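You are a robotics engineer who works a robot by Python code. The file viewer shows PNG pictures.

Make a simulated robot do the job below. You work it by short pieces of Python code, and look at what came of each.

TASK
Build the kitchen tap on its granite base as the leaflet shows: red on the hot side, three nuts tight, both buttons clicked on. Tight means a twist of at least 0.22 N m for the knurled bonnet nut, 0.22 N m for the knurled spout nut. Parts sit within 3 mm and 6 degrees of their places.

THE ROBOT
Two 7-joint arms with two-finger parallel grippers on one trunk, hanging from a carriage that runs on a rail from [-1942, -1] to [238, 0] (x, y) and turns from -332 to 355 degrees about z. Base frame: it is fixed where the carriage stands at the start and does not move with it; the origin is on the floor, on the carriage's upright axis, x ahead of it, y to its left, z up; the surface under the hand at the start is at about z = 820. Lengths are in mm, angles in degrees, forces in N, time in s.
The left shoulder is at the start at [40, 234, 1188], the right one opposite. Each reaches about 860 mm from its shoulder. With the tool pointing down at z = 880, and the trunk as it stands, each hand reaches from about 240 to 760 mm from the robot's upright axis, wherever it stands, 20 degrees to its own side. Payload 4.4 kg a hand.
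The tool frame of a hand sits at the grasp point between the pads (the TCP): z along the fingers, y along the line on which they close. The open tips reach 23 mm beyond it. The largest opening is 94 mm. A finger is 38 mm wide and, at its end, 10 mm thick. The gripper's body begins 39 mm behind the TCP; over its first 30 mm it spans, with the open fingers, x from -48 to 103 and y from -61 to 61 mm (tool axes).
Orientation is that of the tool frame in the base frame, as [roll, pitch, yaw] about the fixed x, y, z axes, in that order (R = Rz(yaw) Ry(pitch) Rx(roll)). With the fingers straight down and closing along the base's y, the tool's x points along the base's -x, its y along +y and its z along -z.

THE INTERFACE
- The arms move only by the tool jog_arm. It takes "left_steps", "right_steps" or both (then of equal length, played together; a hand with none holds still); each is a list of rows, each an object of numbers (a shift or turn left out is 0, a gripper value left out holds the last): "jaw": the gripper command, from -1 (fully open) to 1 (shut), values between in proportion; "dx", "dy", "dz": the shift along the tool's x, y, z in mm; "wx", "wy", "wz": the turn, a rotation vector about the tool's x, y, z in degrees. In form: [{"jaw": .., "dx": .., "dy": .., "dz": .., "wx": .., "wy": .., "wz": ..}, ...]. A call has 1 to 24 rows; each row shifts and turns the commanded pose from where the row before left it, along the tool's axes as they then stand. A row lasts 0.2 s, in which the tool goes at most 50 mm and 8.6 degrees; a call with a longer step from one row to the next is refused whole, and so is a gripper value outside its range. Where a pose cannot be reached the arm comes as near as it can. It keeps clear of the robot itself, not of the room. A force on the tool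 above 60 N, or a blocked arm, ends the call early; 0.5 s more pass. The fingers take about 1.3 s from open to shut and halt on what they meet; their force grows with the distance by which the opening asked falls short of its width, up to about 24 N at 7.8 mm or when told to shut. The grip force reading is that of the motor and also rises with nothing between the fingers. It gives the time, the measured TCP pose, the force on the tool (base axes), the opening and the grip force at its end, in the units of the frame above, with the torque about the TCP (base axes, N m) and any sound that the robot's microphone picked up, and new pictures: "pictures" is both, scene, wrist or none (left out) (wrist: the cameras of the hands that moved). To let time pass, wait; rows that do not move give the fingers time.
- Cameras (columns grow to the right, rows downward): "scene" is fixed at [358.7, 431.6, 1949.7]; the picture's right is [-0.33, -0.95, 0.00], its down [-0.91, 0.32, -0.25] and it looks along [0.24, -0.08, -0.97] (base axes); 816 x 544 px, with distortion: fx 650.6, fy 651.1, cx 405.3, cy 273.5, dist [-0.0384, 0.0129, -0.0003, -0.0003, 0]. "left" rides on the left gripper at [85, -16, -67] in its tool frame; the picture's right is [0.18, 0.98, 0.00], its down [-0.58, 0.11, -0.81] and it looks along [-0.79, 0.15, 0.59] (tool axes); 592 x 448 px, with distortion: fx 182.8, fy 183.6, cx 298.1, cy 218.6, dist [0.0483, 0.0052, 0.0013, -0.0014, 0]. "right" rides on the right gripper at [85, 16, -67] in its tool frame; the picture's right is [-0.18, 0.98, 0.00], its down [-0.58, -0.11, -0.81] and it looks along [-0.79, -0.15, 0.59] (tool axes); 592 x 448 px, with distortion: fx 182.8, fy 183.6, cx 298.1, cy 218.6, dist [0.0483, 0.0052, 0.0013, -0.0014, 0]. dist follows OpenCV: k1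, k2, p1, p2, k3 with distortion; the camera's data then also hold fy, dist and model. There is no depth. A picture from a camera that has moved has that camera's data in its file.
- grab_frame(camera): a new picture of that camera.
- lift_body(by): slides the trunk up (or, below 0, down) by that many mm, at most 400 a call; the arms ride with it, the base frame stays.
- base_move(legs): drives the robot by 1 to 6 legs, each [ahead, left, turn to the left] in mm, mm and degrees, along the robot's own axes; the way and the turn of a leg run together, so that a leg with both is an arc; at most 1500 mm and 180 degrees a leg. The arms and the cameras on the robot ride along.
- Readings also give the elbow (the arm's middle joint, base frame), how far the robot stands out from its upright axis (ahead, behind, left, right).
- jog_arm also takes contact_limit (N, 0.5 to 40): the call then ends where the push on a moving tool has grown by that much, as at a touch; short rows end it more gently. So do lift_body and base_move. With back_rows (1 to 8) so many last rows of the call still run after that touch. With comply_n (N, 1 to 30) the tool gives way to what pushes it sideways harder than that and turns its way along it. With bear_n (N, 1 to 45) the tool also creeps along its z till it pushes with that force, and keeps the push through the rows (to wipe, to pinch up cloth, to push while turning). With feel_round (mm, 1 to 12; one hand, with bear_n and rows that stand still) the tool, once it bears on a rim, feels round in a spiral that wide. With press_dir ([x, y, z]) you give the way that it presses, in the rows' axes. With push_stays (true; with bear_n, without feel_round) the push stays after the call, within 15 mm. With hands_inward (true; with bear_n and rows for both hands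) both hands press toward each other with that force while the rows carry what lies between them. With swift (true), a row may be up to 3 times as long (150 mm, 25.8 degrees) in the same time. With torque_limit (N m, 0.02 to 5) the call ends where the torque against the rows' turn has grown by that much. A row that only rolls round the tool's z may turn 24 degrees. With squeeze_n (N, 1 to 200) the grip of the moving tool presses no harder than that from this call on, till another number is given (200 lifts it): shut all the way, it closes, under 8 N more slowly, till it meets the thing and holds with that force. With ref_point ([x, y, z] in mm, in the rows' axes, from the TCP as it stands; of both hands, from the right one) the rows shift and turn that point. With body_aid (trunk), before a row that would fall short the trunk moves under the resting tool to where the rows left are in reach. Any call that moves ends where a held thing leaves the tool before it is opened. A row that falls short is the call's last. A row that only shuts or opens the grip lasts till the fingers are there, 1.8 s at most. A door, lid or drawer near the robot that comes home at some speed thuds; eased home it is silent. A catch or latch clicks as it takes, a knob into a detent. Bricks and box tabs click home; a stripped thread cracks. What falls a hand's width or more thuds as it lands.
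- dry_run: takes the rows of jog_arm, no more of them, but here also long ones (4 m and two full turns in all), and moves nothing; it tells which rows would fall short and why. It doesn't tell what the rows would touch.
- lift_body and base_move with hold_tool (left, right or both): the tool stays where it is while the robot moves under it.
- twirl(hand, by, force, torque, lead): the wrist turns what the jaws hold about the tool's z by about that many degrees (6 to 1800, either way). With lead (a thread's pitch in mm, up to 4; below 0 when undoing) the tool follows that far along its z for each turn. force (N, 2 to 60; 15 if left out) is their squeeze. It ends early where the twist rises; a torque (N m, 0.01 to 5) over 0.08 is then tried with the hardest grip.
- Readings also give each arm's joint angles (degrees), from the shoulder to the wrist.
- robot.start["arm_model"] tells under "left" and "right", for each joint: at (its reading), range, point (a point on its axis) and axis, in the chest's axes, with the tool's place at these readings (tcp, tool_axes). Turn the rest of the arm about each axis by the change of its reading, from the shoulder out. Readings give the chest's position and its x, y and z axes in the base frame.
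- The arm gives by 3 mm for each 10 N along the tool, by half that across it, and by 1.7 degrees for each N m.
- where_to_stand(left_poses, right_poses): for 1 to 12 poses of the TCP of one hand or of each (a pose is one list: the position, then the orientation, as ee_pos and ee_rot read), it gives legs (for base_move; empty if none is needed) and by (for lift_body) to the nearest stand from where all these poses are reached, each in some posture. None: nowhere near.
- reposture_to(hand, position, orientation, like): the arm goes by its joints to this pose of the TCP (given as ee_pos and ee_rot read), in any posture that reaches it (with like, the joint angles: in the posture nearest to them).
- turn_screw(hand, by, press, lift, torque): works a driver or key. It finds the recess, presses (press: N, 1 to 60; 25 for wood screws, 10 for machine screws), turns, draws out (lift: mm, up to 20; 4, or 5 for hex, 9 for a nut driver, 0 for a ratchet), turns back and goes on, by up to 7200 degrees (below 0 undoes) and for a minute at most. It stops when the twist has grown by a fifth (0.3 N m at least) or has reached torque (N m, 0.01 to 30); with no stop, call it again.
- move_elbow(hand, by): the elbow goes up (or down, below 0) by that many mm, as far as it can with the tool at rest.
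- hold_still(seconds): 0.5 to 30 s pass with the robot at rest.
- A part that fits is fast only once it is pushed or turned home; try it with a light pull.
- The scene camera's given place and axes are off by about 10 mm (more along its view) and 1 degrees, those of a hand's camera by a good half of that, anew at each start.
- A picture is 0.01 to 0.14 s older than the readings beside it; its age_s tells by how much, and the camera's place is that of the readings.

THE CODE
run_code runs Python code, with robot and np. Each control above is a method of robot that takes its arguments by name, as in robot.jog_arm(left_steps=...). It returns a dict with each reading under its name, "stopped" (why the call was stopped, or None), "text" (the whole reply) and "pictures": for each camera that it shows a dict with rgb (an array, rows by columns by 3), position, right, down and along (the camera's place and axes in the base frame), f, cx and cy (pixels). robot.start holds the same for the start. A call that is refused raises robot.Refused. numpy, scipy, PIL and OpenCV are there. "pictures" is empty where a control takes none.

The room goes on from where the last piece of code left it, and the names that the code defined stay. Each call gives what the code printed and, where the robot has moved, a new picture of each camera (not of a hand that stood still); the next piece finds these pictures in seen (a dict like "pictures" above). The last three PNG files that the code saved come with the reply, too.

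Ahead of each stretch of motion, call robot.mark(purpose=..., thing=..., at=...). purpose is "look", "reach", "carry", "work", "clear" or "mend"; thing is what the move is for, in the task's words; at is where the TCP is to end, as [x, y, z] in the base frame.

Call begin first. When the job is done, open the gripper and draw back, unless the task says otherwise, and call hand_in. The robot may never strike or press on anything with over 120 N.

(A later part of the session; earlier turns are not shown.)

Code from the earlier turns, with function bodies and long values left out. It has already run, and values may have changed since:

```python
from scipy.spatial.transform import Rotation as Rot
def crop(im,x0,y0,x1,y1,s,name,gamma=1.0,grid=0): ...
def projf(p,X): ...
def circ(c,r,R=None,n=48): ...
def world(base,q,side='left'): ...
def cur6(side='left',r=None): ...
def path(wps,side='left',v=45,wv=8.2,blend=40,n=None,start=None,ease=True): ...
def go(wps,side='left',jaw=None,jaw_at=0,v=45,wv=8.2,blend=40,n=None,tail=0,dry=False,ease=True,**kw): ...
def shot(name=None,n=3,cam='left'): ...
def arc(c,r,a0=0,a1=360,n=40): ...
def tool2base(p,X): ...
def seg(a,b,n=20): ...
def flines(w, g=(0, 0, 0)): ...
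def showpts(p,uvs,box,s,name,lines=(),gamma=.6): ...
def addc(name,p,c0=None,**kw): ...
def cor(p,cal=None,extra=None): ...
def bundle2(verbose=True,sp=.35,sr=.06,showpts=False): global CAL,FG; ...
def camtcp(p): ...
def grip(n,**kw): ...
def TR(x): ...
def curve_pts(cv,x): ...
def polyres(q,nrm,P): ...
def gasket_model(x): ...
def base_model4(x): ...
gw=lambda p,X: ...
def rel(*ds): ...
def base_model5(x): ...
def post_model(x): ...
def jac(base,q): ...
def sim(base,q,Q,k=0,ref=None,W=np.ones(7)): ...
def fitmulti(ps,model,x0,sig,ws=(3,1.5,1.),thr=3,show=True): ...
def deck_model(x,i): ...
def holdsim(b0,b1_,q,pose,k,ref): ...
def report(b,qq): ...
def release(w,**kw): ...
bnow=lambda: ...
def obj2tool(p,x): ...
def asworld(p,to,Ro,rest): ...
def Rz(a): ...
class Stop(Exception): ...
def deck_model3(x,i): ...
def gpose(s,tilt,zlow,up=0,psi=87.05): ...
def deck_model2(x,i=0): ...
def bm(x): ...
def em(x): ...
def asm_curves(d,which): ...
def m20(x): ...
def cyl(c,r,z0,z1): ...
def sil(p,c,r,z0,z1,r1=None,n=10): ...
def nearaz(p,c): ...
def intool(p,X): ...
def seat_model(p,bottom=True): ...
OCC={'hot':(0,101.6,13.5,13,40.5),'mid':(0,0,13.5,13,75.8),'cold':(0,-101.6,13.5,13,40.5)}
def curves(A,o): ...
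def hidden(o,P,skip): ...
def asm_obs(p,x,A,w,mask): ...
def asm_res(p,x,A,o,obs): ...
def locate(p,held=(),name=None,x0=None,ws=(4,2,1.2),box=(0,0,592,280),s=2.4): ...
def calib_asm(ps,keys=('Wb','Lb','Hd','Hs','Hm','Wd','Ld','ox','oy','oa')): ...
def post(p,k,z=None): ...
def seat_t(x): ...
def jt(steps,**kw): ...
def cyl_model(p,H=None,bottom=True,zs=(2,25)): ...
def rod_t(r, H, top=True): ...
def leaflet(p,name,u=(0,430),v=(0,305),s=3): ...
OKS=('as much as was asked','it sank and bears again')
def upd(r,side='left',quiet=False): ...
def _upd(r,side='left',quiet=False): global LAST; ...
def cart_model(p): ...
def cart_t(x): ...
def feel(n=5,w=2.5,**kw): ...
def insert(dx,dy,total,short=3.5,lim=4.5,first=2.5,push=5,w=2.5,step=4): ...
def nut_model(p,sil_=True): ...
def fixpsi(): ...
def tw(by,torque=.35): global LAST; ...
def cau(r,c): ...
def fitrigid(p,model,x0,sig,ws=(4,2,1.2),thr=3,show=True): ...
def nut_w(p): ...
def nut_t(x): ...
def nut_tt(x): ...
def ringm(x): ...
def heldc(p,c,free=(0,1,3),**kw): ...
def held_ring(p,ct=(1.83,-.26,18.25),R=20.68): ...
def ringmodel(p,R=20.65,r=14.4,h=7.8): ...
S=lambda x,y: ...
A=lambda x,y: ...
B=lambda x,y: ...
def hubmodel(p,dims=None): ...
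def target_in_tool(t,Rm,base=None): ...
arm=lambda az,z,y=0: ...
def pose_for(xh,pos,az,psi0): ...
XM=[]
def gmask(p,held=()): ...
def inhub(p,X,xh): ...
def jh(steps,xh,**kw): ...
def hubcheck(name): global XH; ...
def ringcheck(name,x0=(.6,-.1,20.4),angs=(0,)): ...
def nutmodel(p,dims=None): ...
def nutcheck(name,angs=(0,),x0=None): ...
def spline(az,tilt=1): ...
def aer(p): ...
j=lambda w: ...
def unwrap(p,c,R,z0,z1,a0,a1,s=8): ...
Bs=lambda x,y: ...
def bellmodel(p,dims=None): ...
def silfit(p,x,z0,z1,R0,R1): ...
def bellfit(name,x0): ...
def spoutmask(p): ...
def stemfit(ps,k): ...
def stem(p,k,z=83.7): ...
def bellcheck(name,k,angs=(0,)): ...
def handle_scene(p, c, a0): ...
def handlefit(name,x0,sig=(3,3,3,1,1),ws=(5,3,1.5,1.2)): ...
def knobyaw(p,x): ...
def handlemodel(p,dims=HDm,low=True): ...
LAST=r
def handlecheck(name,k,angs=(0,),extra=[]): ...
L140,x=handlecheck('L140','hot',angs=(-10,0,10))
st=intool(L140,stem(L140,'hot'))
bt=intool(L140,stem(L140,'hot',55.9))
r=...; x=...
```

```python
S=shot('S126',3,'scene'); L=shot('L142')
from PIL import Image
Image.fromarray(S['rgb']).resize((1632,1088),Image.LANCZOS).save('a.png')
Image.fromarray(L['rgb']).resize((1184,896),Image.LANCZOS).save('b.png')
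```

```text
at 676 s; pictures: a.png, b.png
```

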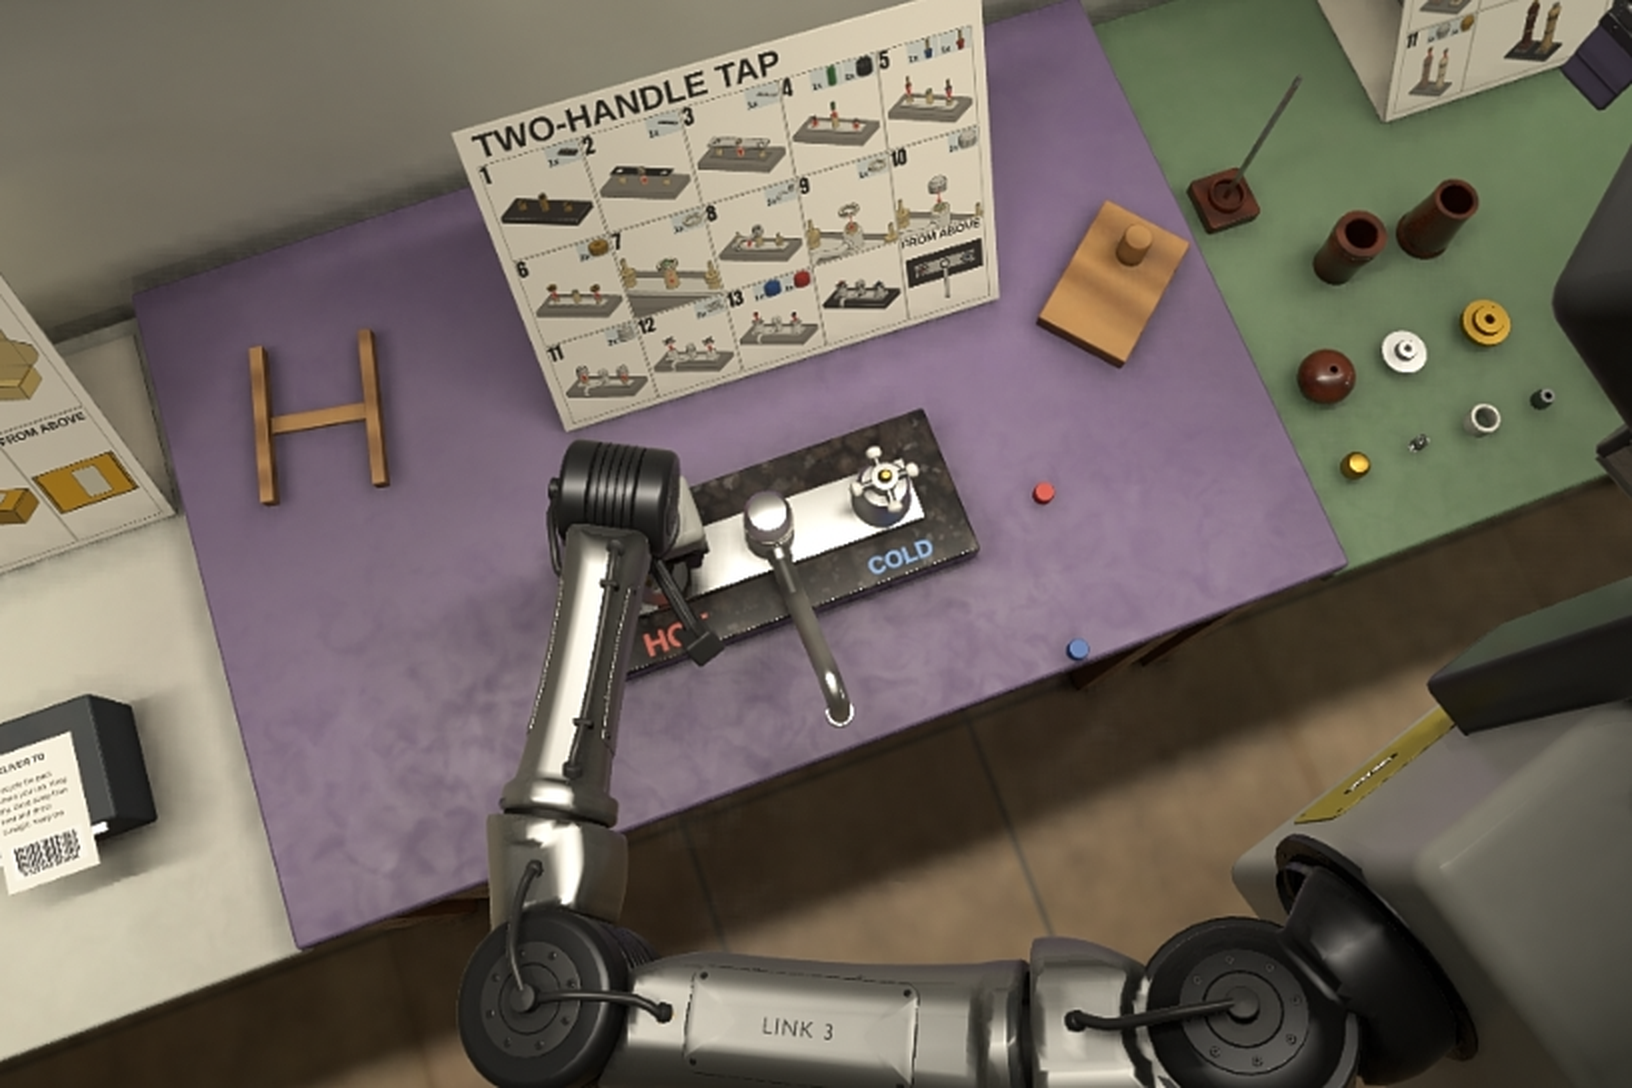

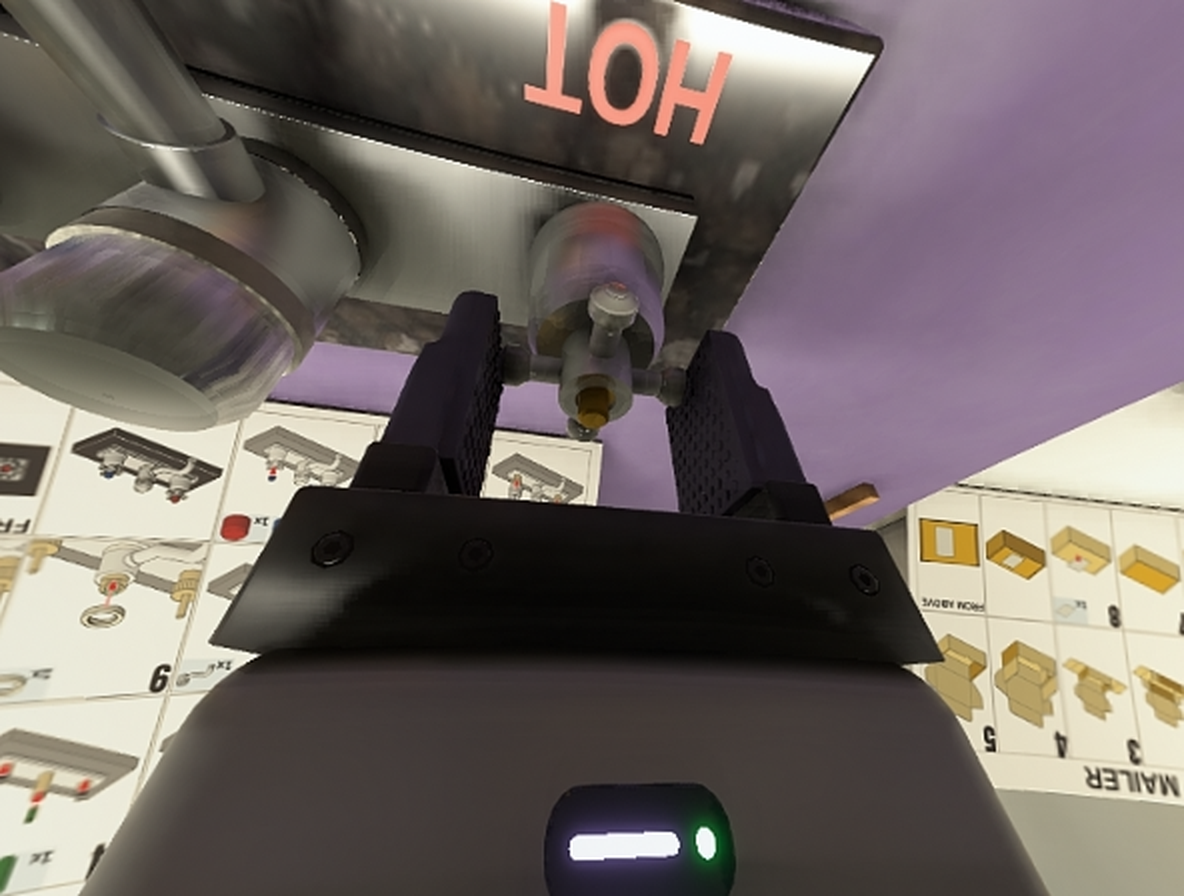

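```python
robot.mark(purpose='clear',thing='hot handle',at=[645,447,990])
upd(robot.jog_arm(left_steps=[{'jaw':j(72)},{'jaw':j(72)}]))
OCC['hoth']=(0,101.6,30,58,77)
robot.mark(purpose='reach',thing='red button',at=[608.7,97.2,890])
wps=[[645.3,447.1,1003,180,0,0],[608.7,97.2,1003,180,0,0],[608.7,97.2,890,180,0,0]]
Q=path(wps,'left',42,8.2,[30,50]); print(Q.round(0)[:,:3].tolist())
go(wps,jaw=40,jaw_at=4,blend=[30,50],v=42)
print(LAST['left_elbow'],LAST['left_joint angles'])
print(world(bnow(),np.array(LAST['left_joint angles']),'left')[2].round(0))
L=shot('L143'); S=shot('S127',3,'scene')
Image.fromarray(S['rgb']).resize((1632,1088),Image.LANCZOS).save('a.png')
Image.fromarray(L['rgb']).resize((1184,896),Image.LANCZOS).save('b.png')
```

```text
t 677.3 [645.2 448.6 933.5 180.2  -0.    0.1] F [0.3, 0.2, 1.2] T [0.02, 0.01, 0.04] w 72.2 gf 0.2 | stop:  | 
[[645.0, 449.0, 934.0], [645.0, 448.0, 954.0], [645.0, 444.0, 990.0], [641.0, 409.0, 1003.0], [637.0, 368.0, 1003.0], [633.0, 328.0, 1003.0], [629.0, 288.0, 1003.0], [624.0, 247.0, 1003.0], [620.0, 207.0, 1003.0], [616.0, 167.0, 1003.0], [612.0, 127.0, 1000.0], [609.0, 100.0, 973.0], [609.0, 97.0, 933.0], [609.0, 97.0, 902.0], [609.0, 97.0, 890.0]]
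t 680.5 [609.3  96.  891.3 179.6   0.4  -0.1] F [-0.2, 0.3, 0.1] T [-0.03, 0.02, 0.01] w 40.0 gf 0.0 | stop:  | 
[493.1, 400.5, 1070.6] [58.9, 18.0, -89.5, 106.8, 59.3, -90.1, 73.5]
[[ 232.  166. 1259.]
 [ 213.  237. 1259.]
 [ 293.  294. 1204.]
 [ 494.  400. 1071.]
 [ 549.  307. 1054.]
 [ 610.   95. 1053.]
 [ 610.   95.  998.]]
at 680 s; pictures: scene, left, a.png, b.png
```

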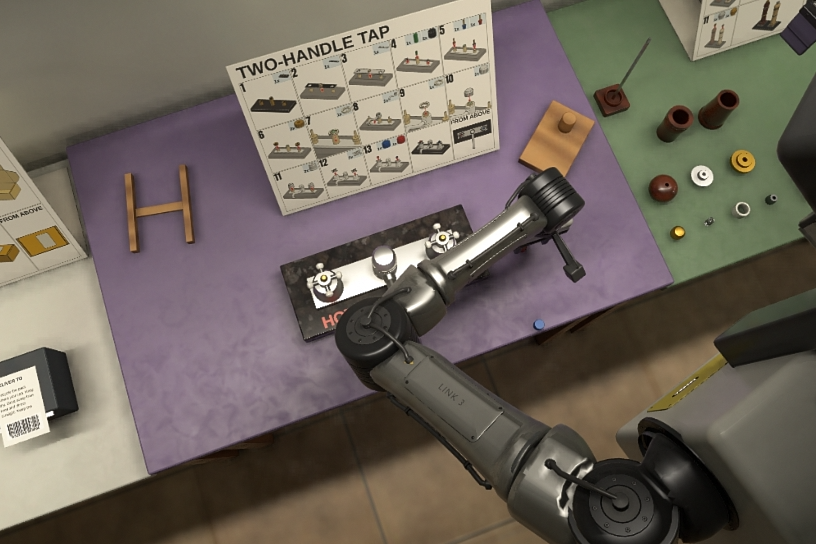

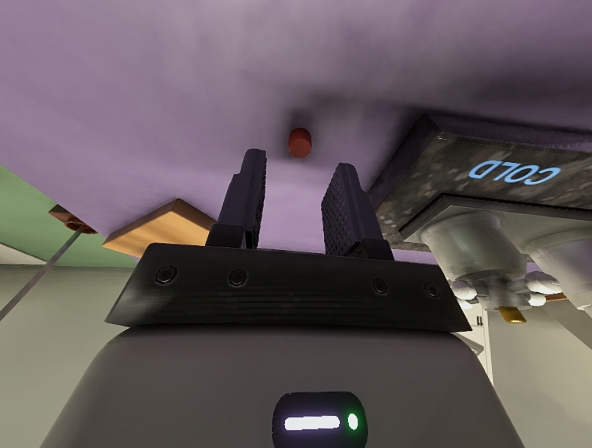

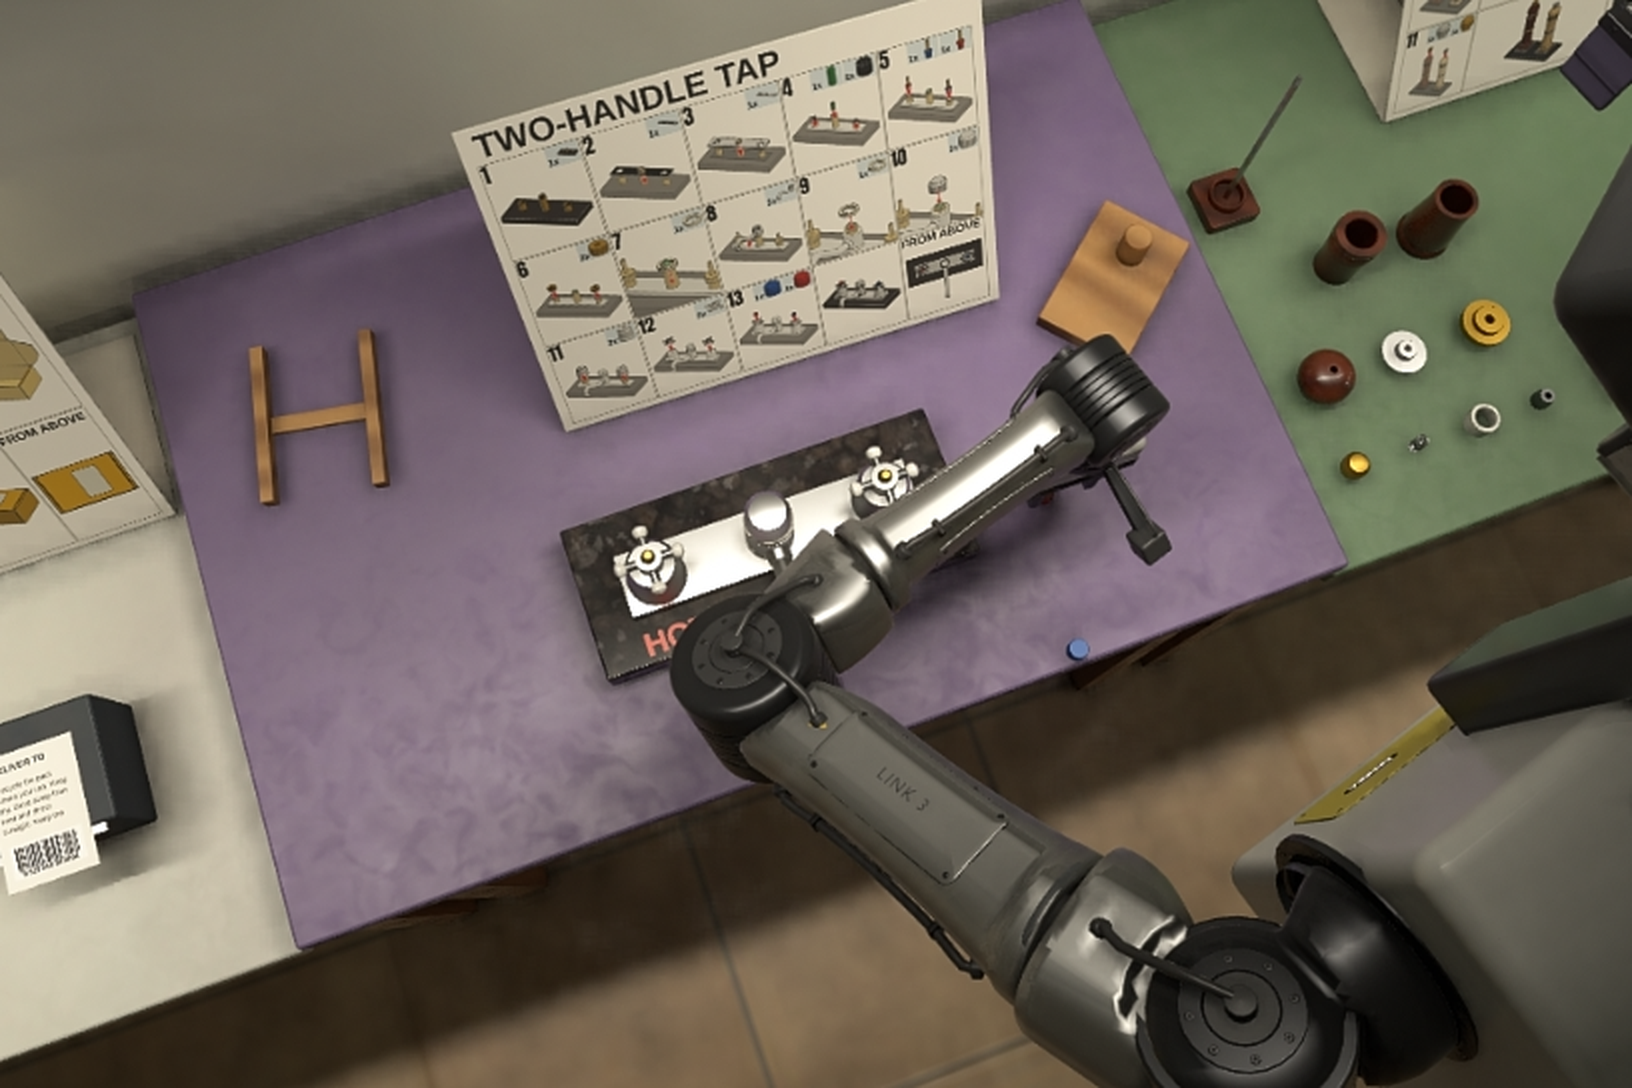

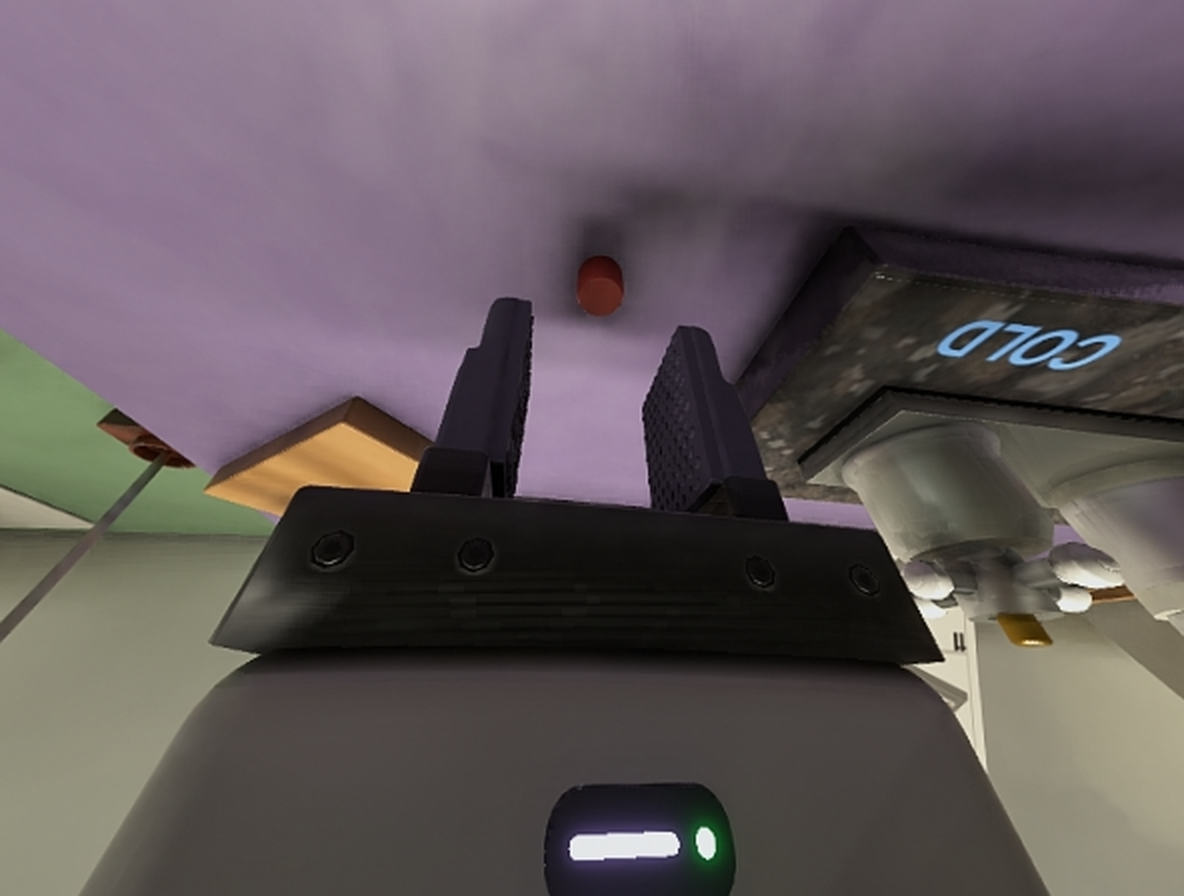

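```python
p=L
def btnfit(p,x0,dims=None,sig=None,name='a.png',box=None,ws=(3,2,1.2),thr=2):
    M=nutmodel(p,dims)
    x,U=fitrigid(p,M,x0,sig,ws=ws,thr=thr)
    c=projf(cor(p),tool2base(p,np.array([x[:3]])))[0]
    box=box or (int(c[0])-35,int(c[1])-40,int(c[0])+35,int(c[1])+30)
    showpts(p,U,box,12,name,[P for P,_ in M(x)])
    return x
t0=intool(p,np.array([608.7,97.2,831.6])); print(t0)
def btnmodel(p,dims=None):
    def model(x):
        R,h=x[5:7] if dims is None else dims
        Rm=Rot.from_euler('xy',x[3:5],degrees=True).as_matrix()
        f=lambda P: tool2base(p,P@Rm.T+x[:3])
        cam=Rm.T@(intool(p,cor(p)['position'])-x[:3]); az=np.degrees(np.arctan2(cam[1],cam[0])); b=np.degrees(np.arccos(R/np.hypot(*cam[:2])))
        out=[(f(arc([0,0,0],R)),0),(f(arc([0,0,h],R,az-80,az+80,20)),0)]
        for s in (1,-1):
            a=np.radians(az+s*b); out.append((f(seg([R*np.cos(a),R*np.sin(a),1],[R*np.cos(a),R*np.sin(a),h-1],8)),0))
        return out
    return model
M=btnmodel(p)
x,U=fitrigid(p,M,list(t0)+[0,0,9,11.6],[3,3,.3,.3,.3,1,3],ws=(3,2,1.2),thr=2)
print('base',tool2base(p,np.array([x[:3]])))
showpts(p,U,(270,112,330,172),14,'a.png',[P for P,_ in M(x)])
crop(p,270,112,330,172,14,'b.png',gamma=.6);
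```

```text
[-1.45  1.79 59.2 ]
rigid [ 0.22  1.65 59.21  0.01 -0.01  8.86 11.46] n 63 / 64 rms 0.26
base [[607.03  97.06 831.6 ]]
at 680 s; pictures: a.png, b.png
```

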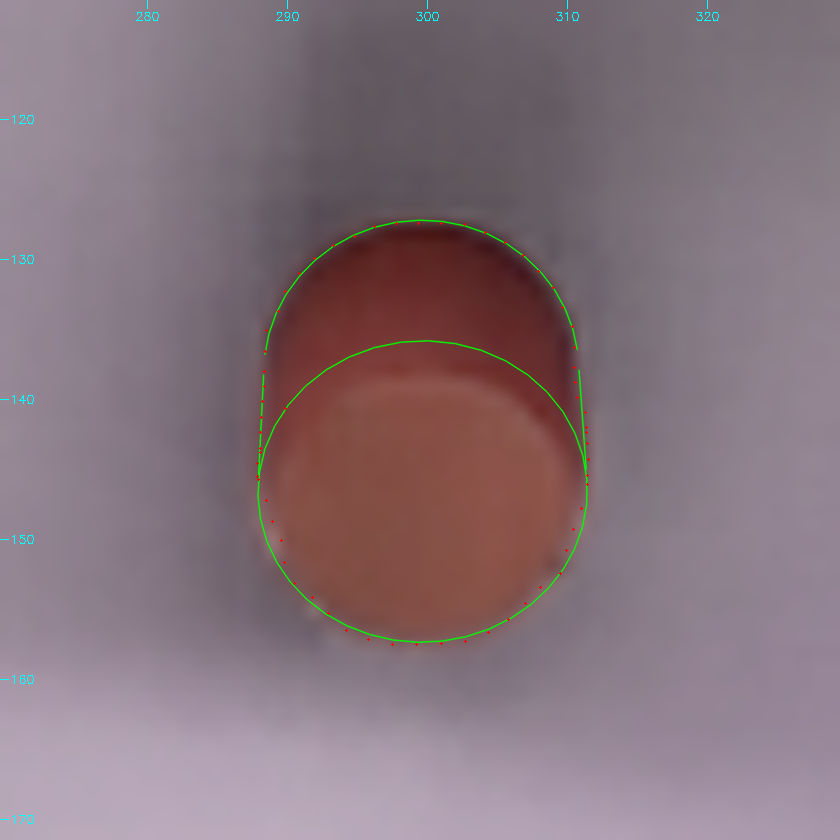

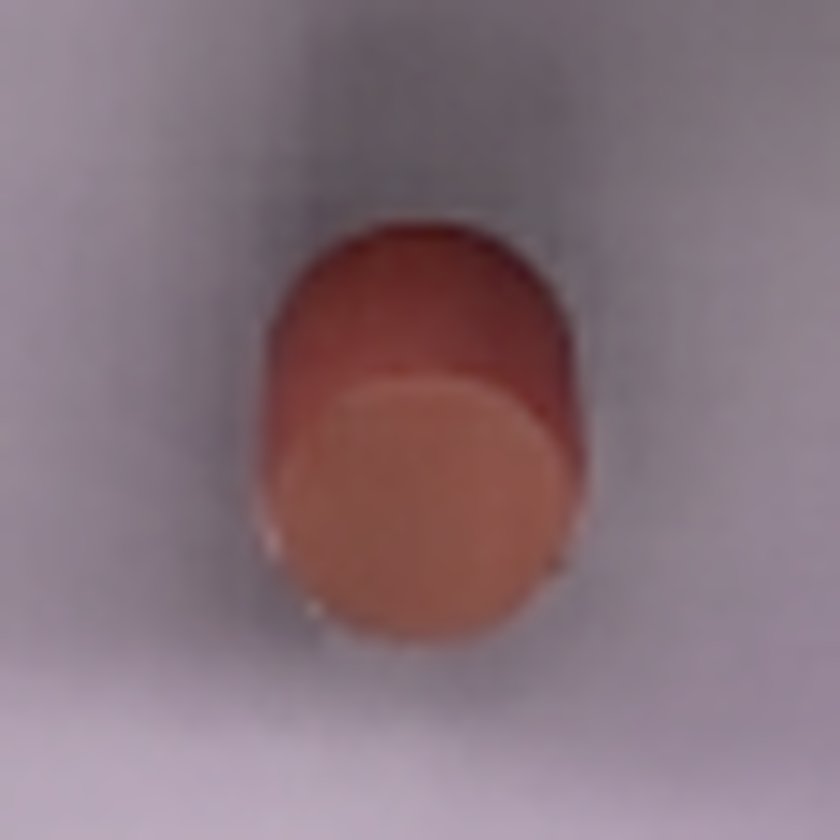

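```python
def btnmodel(p,dims=None):
    def model(x):
        R,r,h=x[5:8] if dims is None else dims
        Rm=Rot.from_euler('xy',x[3:5],degrees=True).as_matrix()
        f=lambda P: tool2base(p,P@Rm.T+x[:3])
        cam=Rm.T@(intool(p,cor(p)['position'])-x[:3]); az=np.degrees(np.arctan2(cam[1],cam[0])); b=np.degrees(np.arccos(R/np.hypot(*cam[:2])))
        out=[(f(arc([0,0,0],r,az-60,az+60,14)),0),(f(arc([0,0,0],r,az+130,az+230,14)),0),(f(arc([0,0,h],R,az-80,az+80,20)),0)]
        for s in (1,-1):
            a=np.radians(az+s*b); out.append((f(seg([R*np.cos(a),R*np.sin(a),3],[R*np.cos(a),R*np.sin(a),h-1],8)),0))
        return out
    return model
M=btnmodel(p)
x,U=fitrigid(p,M,[0.3,1.65,57.7,0,0,9,7.8,13],[3,3,.3,.3,.3,1,1,3],ws=(1.5,1.2),thr=2)
print('base',tool2base(p,np.array([x[:3]])))
showpts(p,U,(270,112,330,172),14,'a.png',[P for P,_ in M(x)])
# granite check for pose bias
XM[:]=[]
try: print(locate(p,name='b.png'))
except Exception as e: print(e)
```

```text
rigid [ 0.25  1.63 57.7   0.01 -0.01  8.87  8.02 12.88] n 67 / 67 rms 0.16
base [[607.02  97.04 833.11]]
asm [642.9  344.96 851.21  -0.05  -0.34   0.04] n 44 / 44 rms 0.21
[642.9  344.96 851.21  -0.05  -0.34   0.04]
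at 680 s; pictures: a.png, b.png
```

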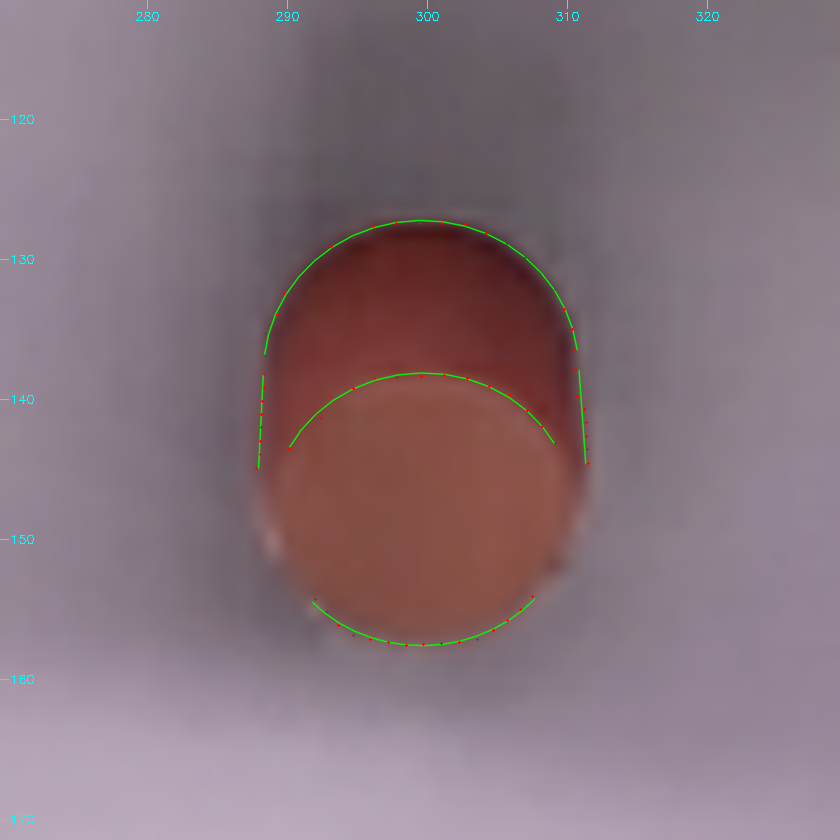

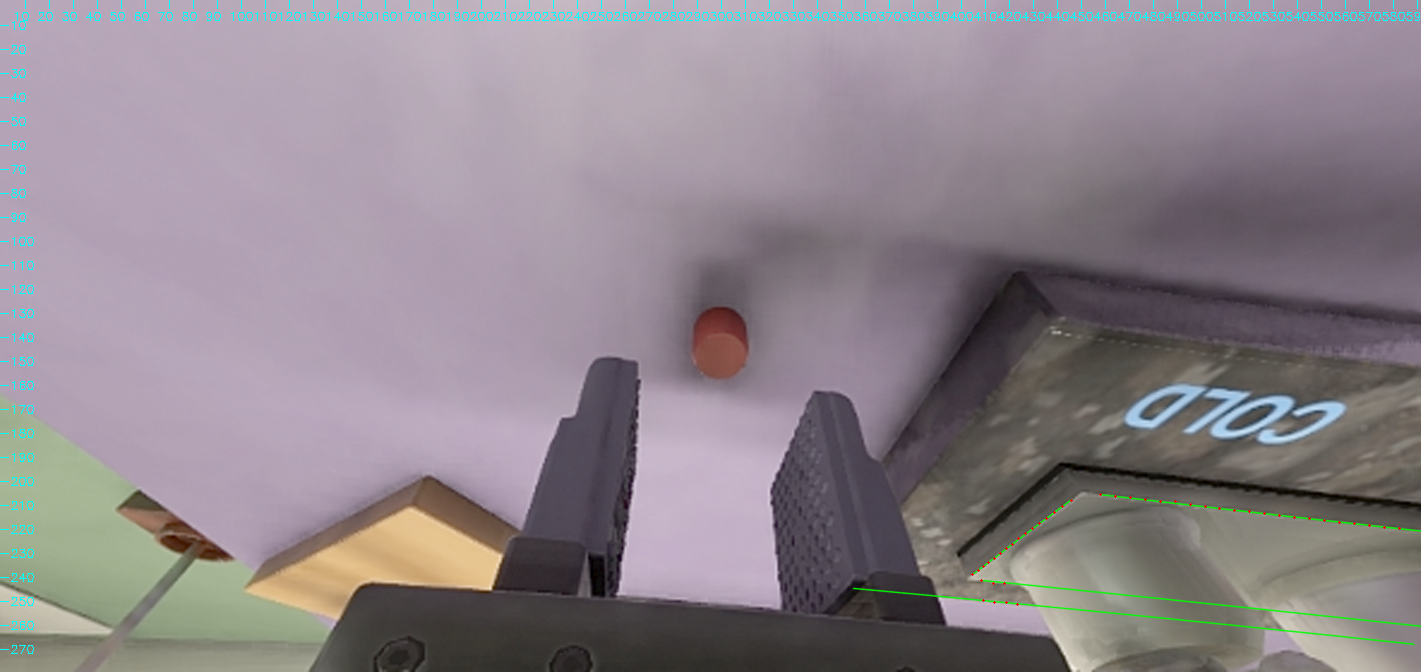

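```python
BD=(8.95,8.0,13.0)
robot.mark(purpose='reach',thing='red button',at=[607.2,97.1,845])
upd(robot.move_elbow(hand='left',by=50))
print(LAST['left_elbow'],LAST['left_joint angles'])
go([[607.3,97.1,848,180,0,0]],v=18,jaw=32)
print(LAST['left_elbow'],LAST['left_joint angles'])
L=shot('L144'); p=L; M=btnmodel(p,BD)
t0=intool(p,np.array([607.1,97.1,833.1])); print(t0)
x,U=fitrigid(p,M,list(t0)+[0,0],[3,3,1,.5,.5],ws=(3,2,1.2),thr=2)
print('base',tool2base(p,np.array([x[:3]])))
showpts(p,U,(255,135,345,215),10,'a.png',[P for P,_ in M(x)])
locate(p,name='b.png')
```

```text
t 681.5 [609.3  95.7 891.8 179.7   0.3  -0.1] F [-0.1, 0.2, -0.1] T [-0.02, 0.0, -0.02] w 40.0 gf 0.1 | stop:  | 
[521.0, 402.9, 1126.2] [69.4, 17.0, -101.5, 106.9, 66.0, -79.9, 78.8]
t 682.7 [606.8  97.8 846.4 180.3  -0.2   0. ] F [-0.5, 0.0, 0.6] T [0.02, 0.02, -0.01] w 31.9 gf 0.1 | stop:  | 
[514.1, 395.9, 1099.6] [65.3, 16.7, -103.5, 102.8, 61.5, -76.6, 77.8]
[-0.34  1.1  12.41]
rigid [-0.33  0.04 12.88  0.01  0.13] n 65 / 65 rms 0.22
base [[607.09  96.04 832.63]]
asm [643.9  345.61 850.23   0.01  -0.    -0.03] n 19 / 19 rms 0.28
at 683 s; pictures: scene, left, a.png, b.png
```

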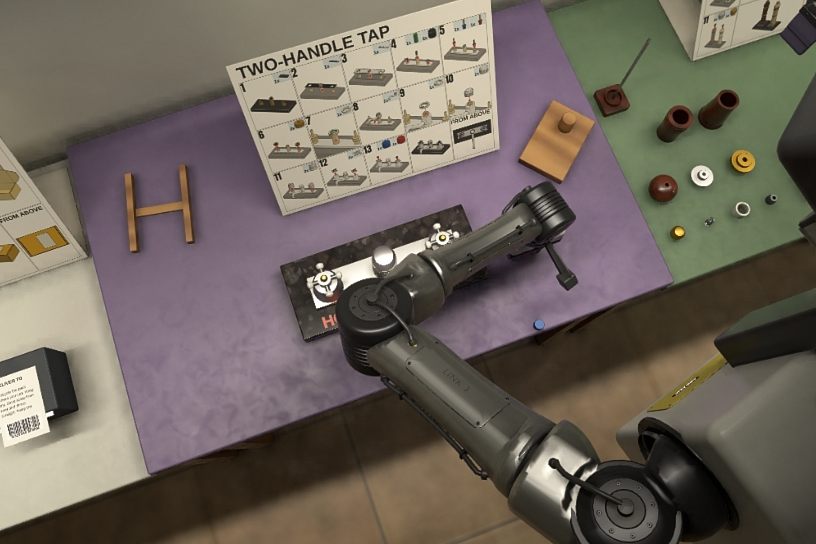

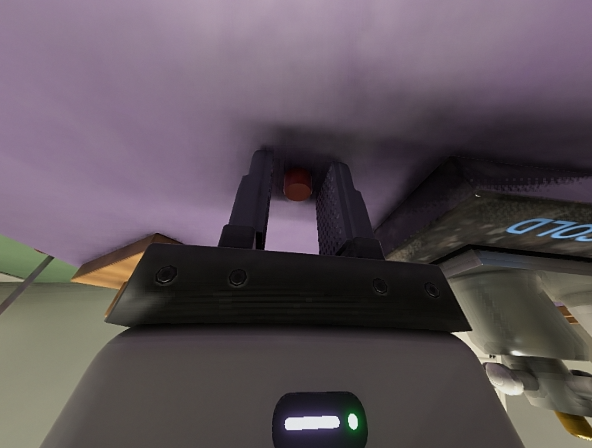

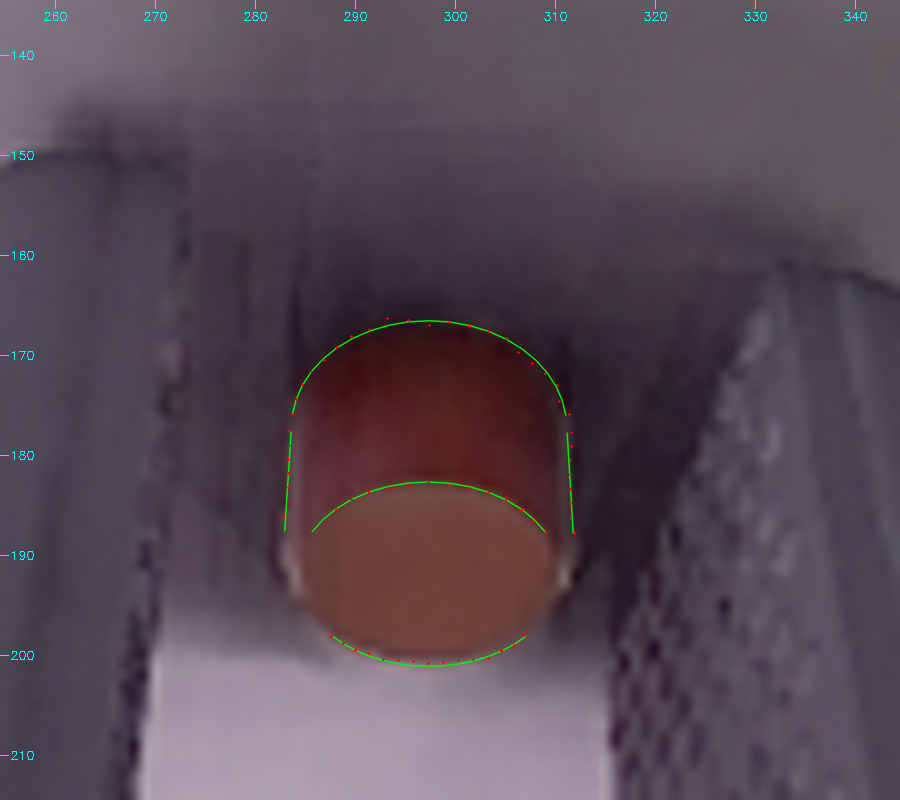

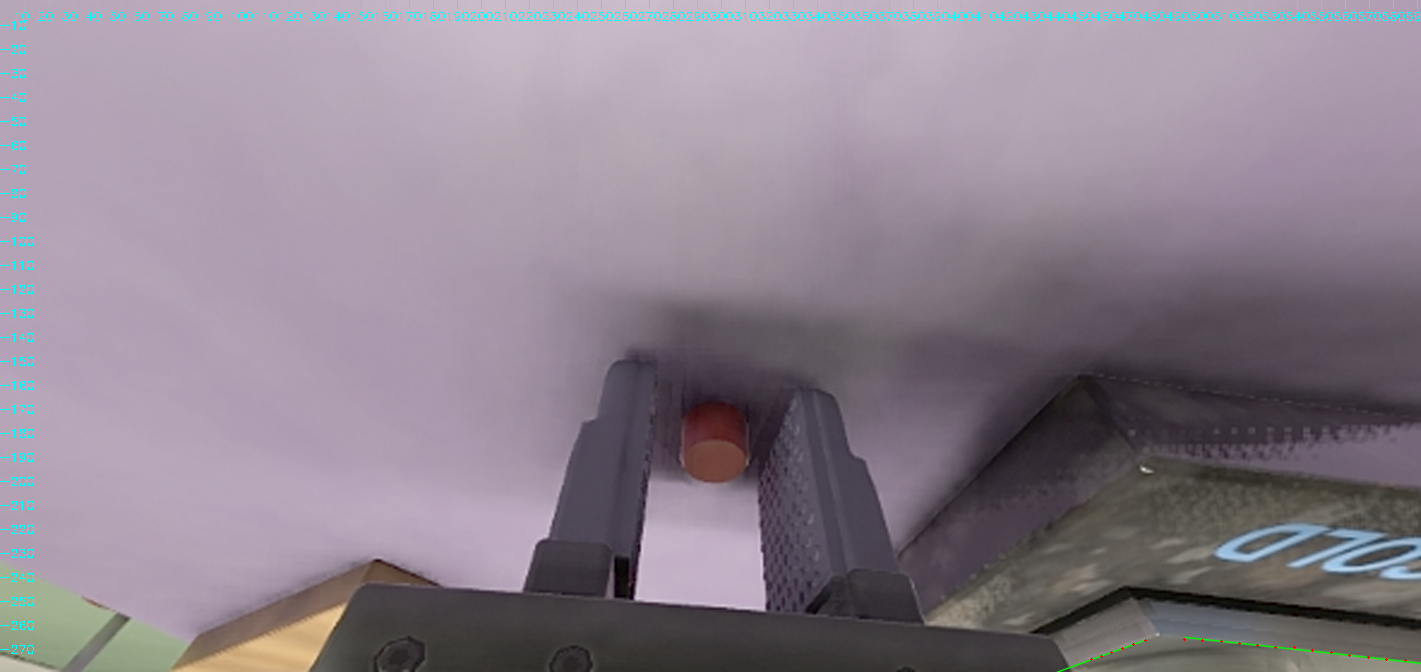

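```python
upd(robot.jog_arm(left_steps=[{'dz':0.9,'dx':-0.2},{'jaw':1}],squeeze_n=200))
L=shot('L145'); p=L; M=btnmodel(p,BD)
x,U=fitrigid(p,M,[-.2,0,12,0,0],[3,1,1,.5,2],ws=(2,1.2),thr=2)
print('base',tool2base(p,np.array([x[:3]])))
showpts(p,U,(255,135,345,215),10,'a.png',[P for P,_ in M(x)])
XB=x.copy()
```

```text
t 683.5 [606.4  97.7 845.4 180.3  -0.2   0. ] F [-0.1, -0.5, -0.1] T [0.01, -0.03, -0.04] w 16.9 gf 24.1 | stop:  | 
rigid [-0.93 -0.03 12.22 -0.05  0.2 ] n 49 / 54 rms 0.22
base [[608.02  97.56 832.72]]
at 684 s; pictures: scene, left, a.png
```

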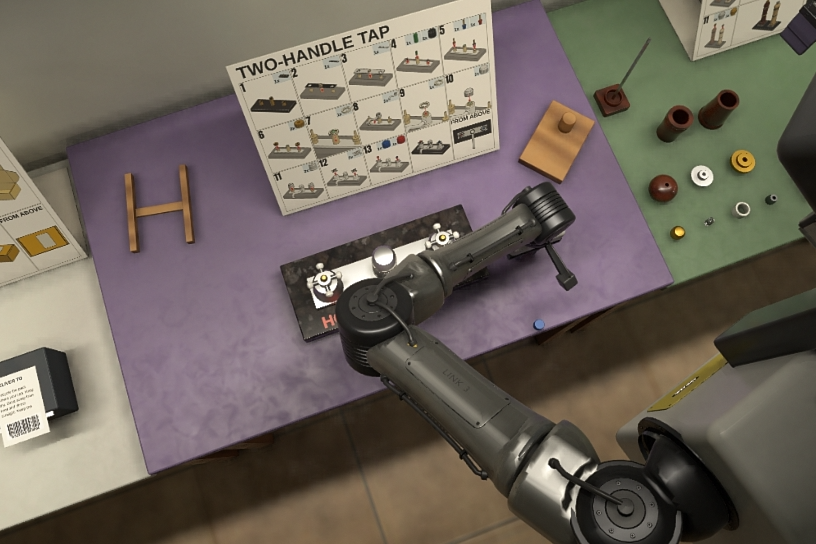

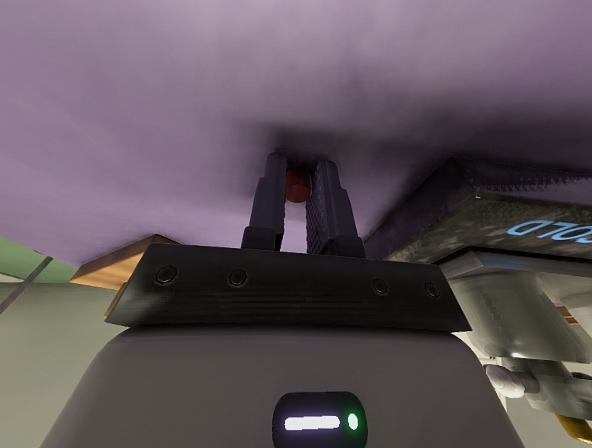

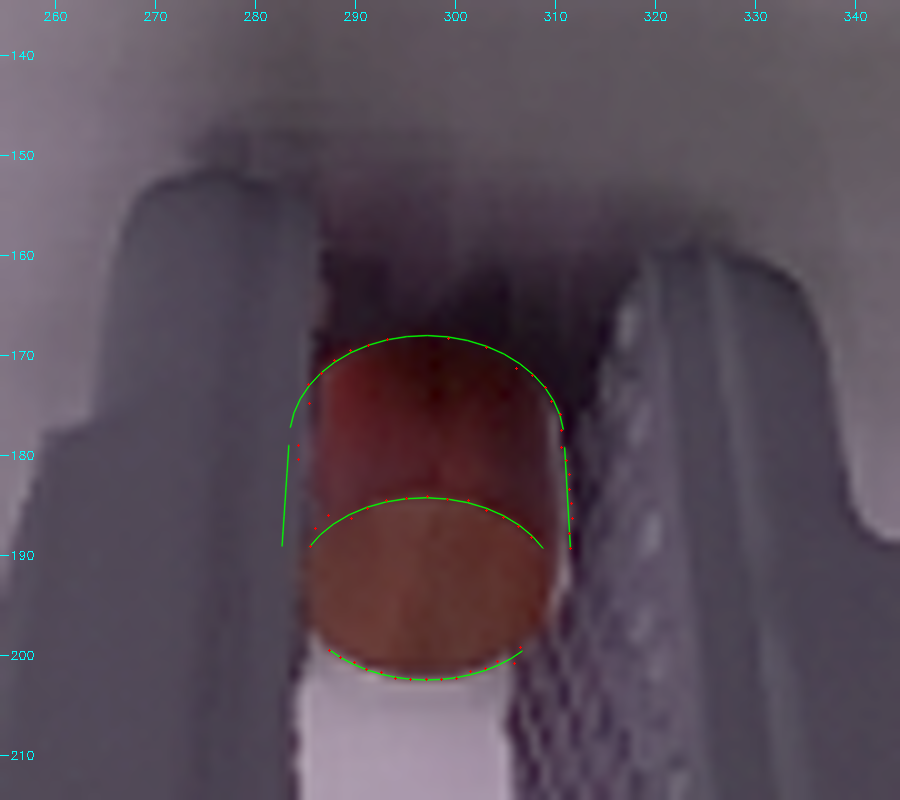

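```python
robot.mark(purpose='carry',thing='red button',at=[643.7,446.8,967])
wps=[[606.4,97.7,997,180,0,0],[643.7,446.8,997,180,0,0],[643.7,446.8,967.5,180,0,0]]
Q=path(wps,'left',28,8.2,[60,25]); print(len(Q),Q.round(0)[:,:3].tolist())
go(wps,blend=[60,25],v=28)
def btncheck(name,k,x0=None):
    p=shot(name); XM[:]=spoutmask(p)
    locate(p,held=[(0,0,10,11,27)],name='b.png'); XM[:]=[]
    m=stem(p,k); print('stem top',intool(p,m),'hub top',intool(p,stem(p,k,75.9)))
    M=btnheld(p)
    x,U=fitrigid(p,M,list(XB[:3])+[0,0] if x0 is None else x0,[1.5,.3,.5,.5,4],ws=(2,1.2),thr=2)
    print('button bottom',x[:3]+Rot.from_euler('xy',x[3:5],degrees=True).apply([0,0,13]))
    showpts(p,U,(250,115,350,215),10,'a.png',[P for P,_ in M(x)]+[circ(m,4.4),circ(stem(p,k,75.9),11)]+sil(p,m,4.42,m[2]-7.5,m[2]))
    return p,x
def btnheld(p,dims=None):
    R,r,h=BD
    def model(x):
        Rm=Rot.from_euler('xy',x[3:5],degrees=True).as_matrix()
        f=lambda P: tool2base(p,P@Rm.T+x[:3])
        return [(f(arc([0,0,0],r,-50,50,14)),0),(f(arc([0,0,0],r,130,220,14)),0),(f(arc([0,0,h],R,-45,55,16)),0)]
    return model
L,x=btncheck('L146','hot')
```

```text
21 [[606.0, 98.0, 845.0], [606.0, 98.0, 859.0], [606.0, 98.0, 884.0], [606.0, 98.0, 911.0], [606.0, 98.0, 938.0], [607.0, 102.0, 965.0], [609.0, 118.0, 986.0], [611.0, 143.0, 996.0], [614.0, 170.0, 997.0], [617.0, 197.0, 997.0], [620.0, 224.0, 997.0], [623.0, 251.0, 997.0], [626.0, 278.0, 997.0], [629.0, 305.0, 997.0], [631.0, 332.0, 997.0], [634.0, 359.0, 997.0], [637.0, 386.0, 997.0], [640.0, 414.0, 997.0], [643.0, 440.0, 994.0], [644.0, 447.0, 976.0], [644.0, 447.0, 968.0]]
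t 688.0 [643.1 447.6 966.7 179.8  -0.2   0.1] F [-0.5, 0.3, -0.7] T [-0.02, 0.01, 0.0] w 16.8 gf 24.3 | stop:  | 
asm [644.15 345.39 850.77  -0.05   0.01  -0.02] n 77 / 77 rms 0.17
stem top [-0.57 -1.19 32.01] hub top [-0.55 -1.18 39.81]
rigid [-1.07 -0.1  12.37  0.05  0.3 ] n 42 / 44 rms 0.24
button bottom [-1.01 -0.11 25.37]
at 688 s; pictures: scene, left, b.png, a.png
```

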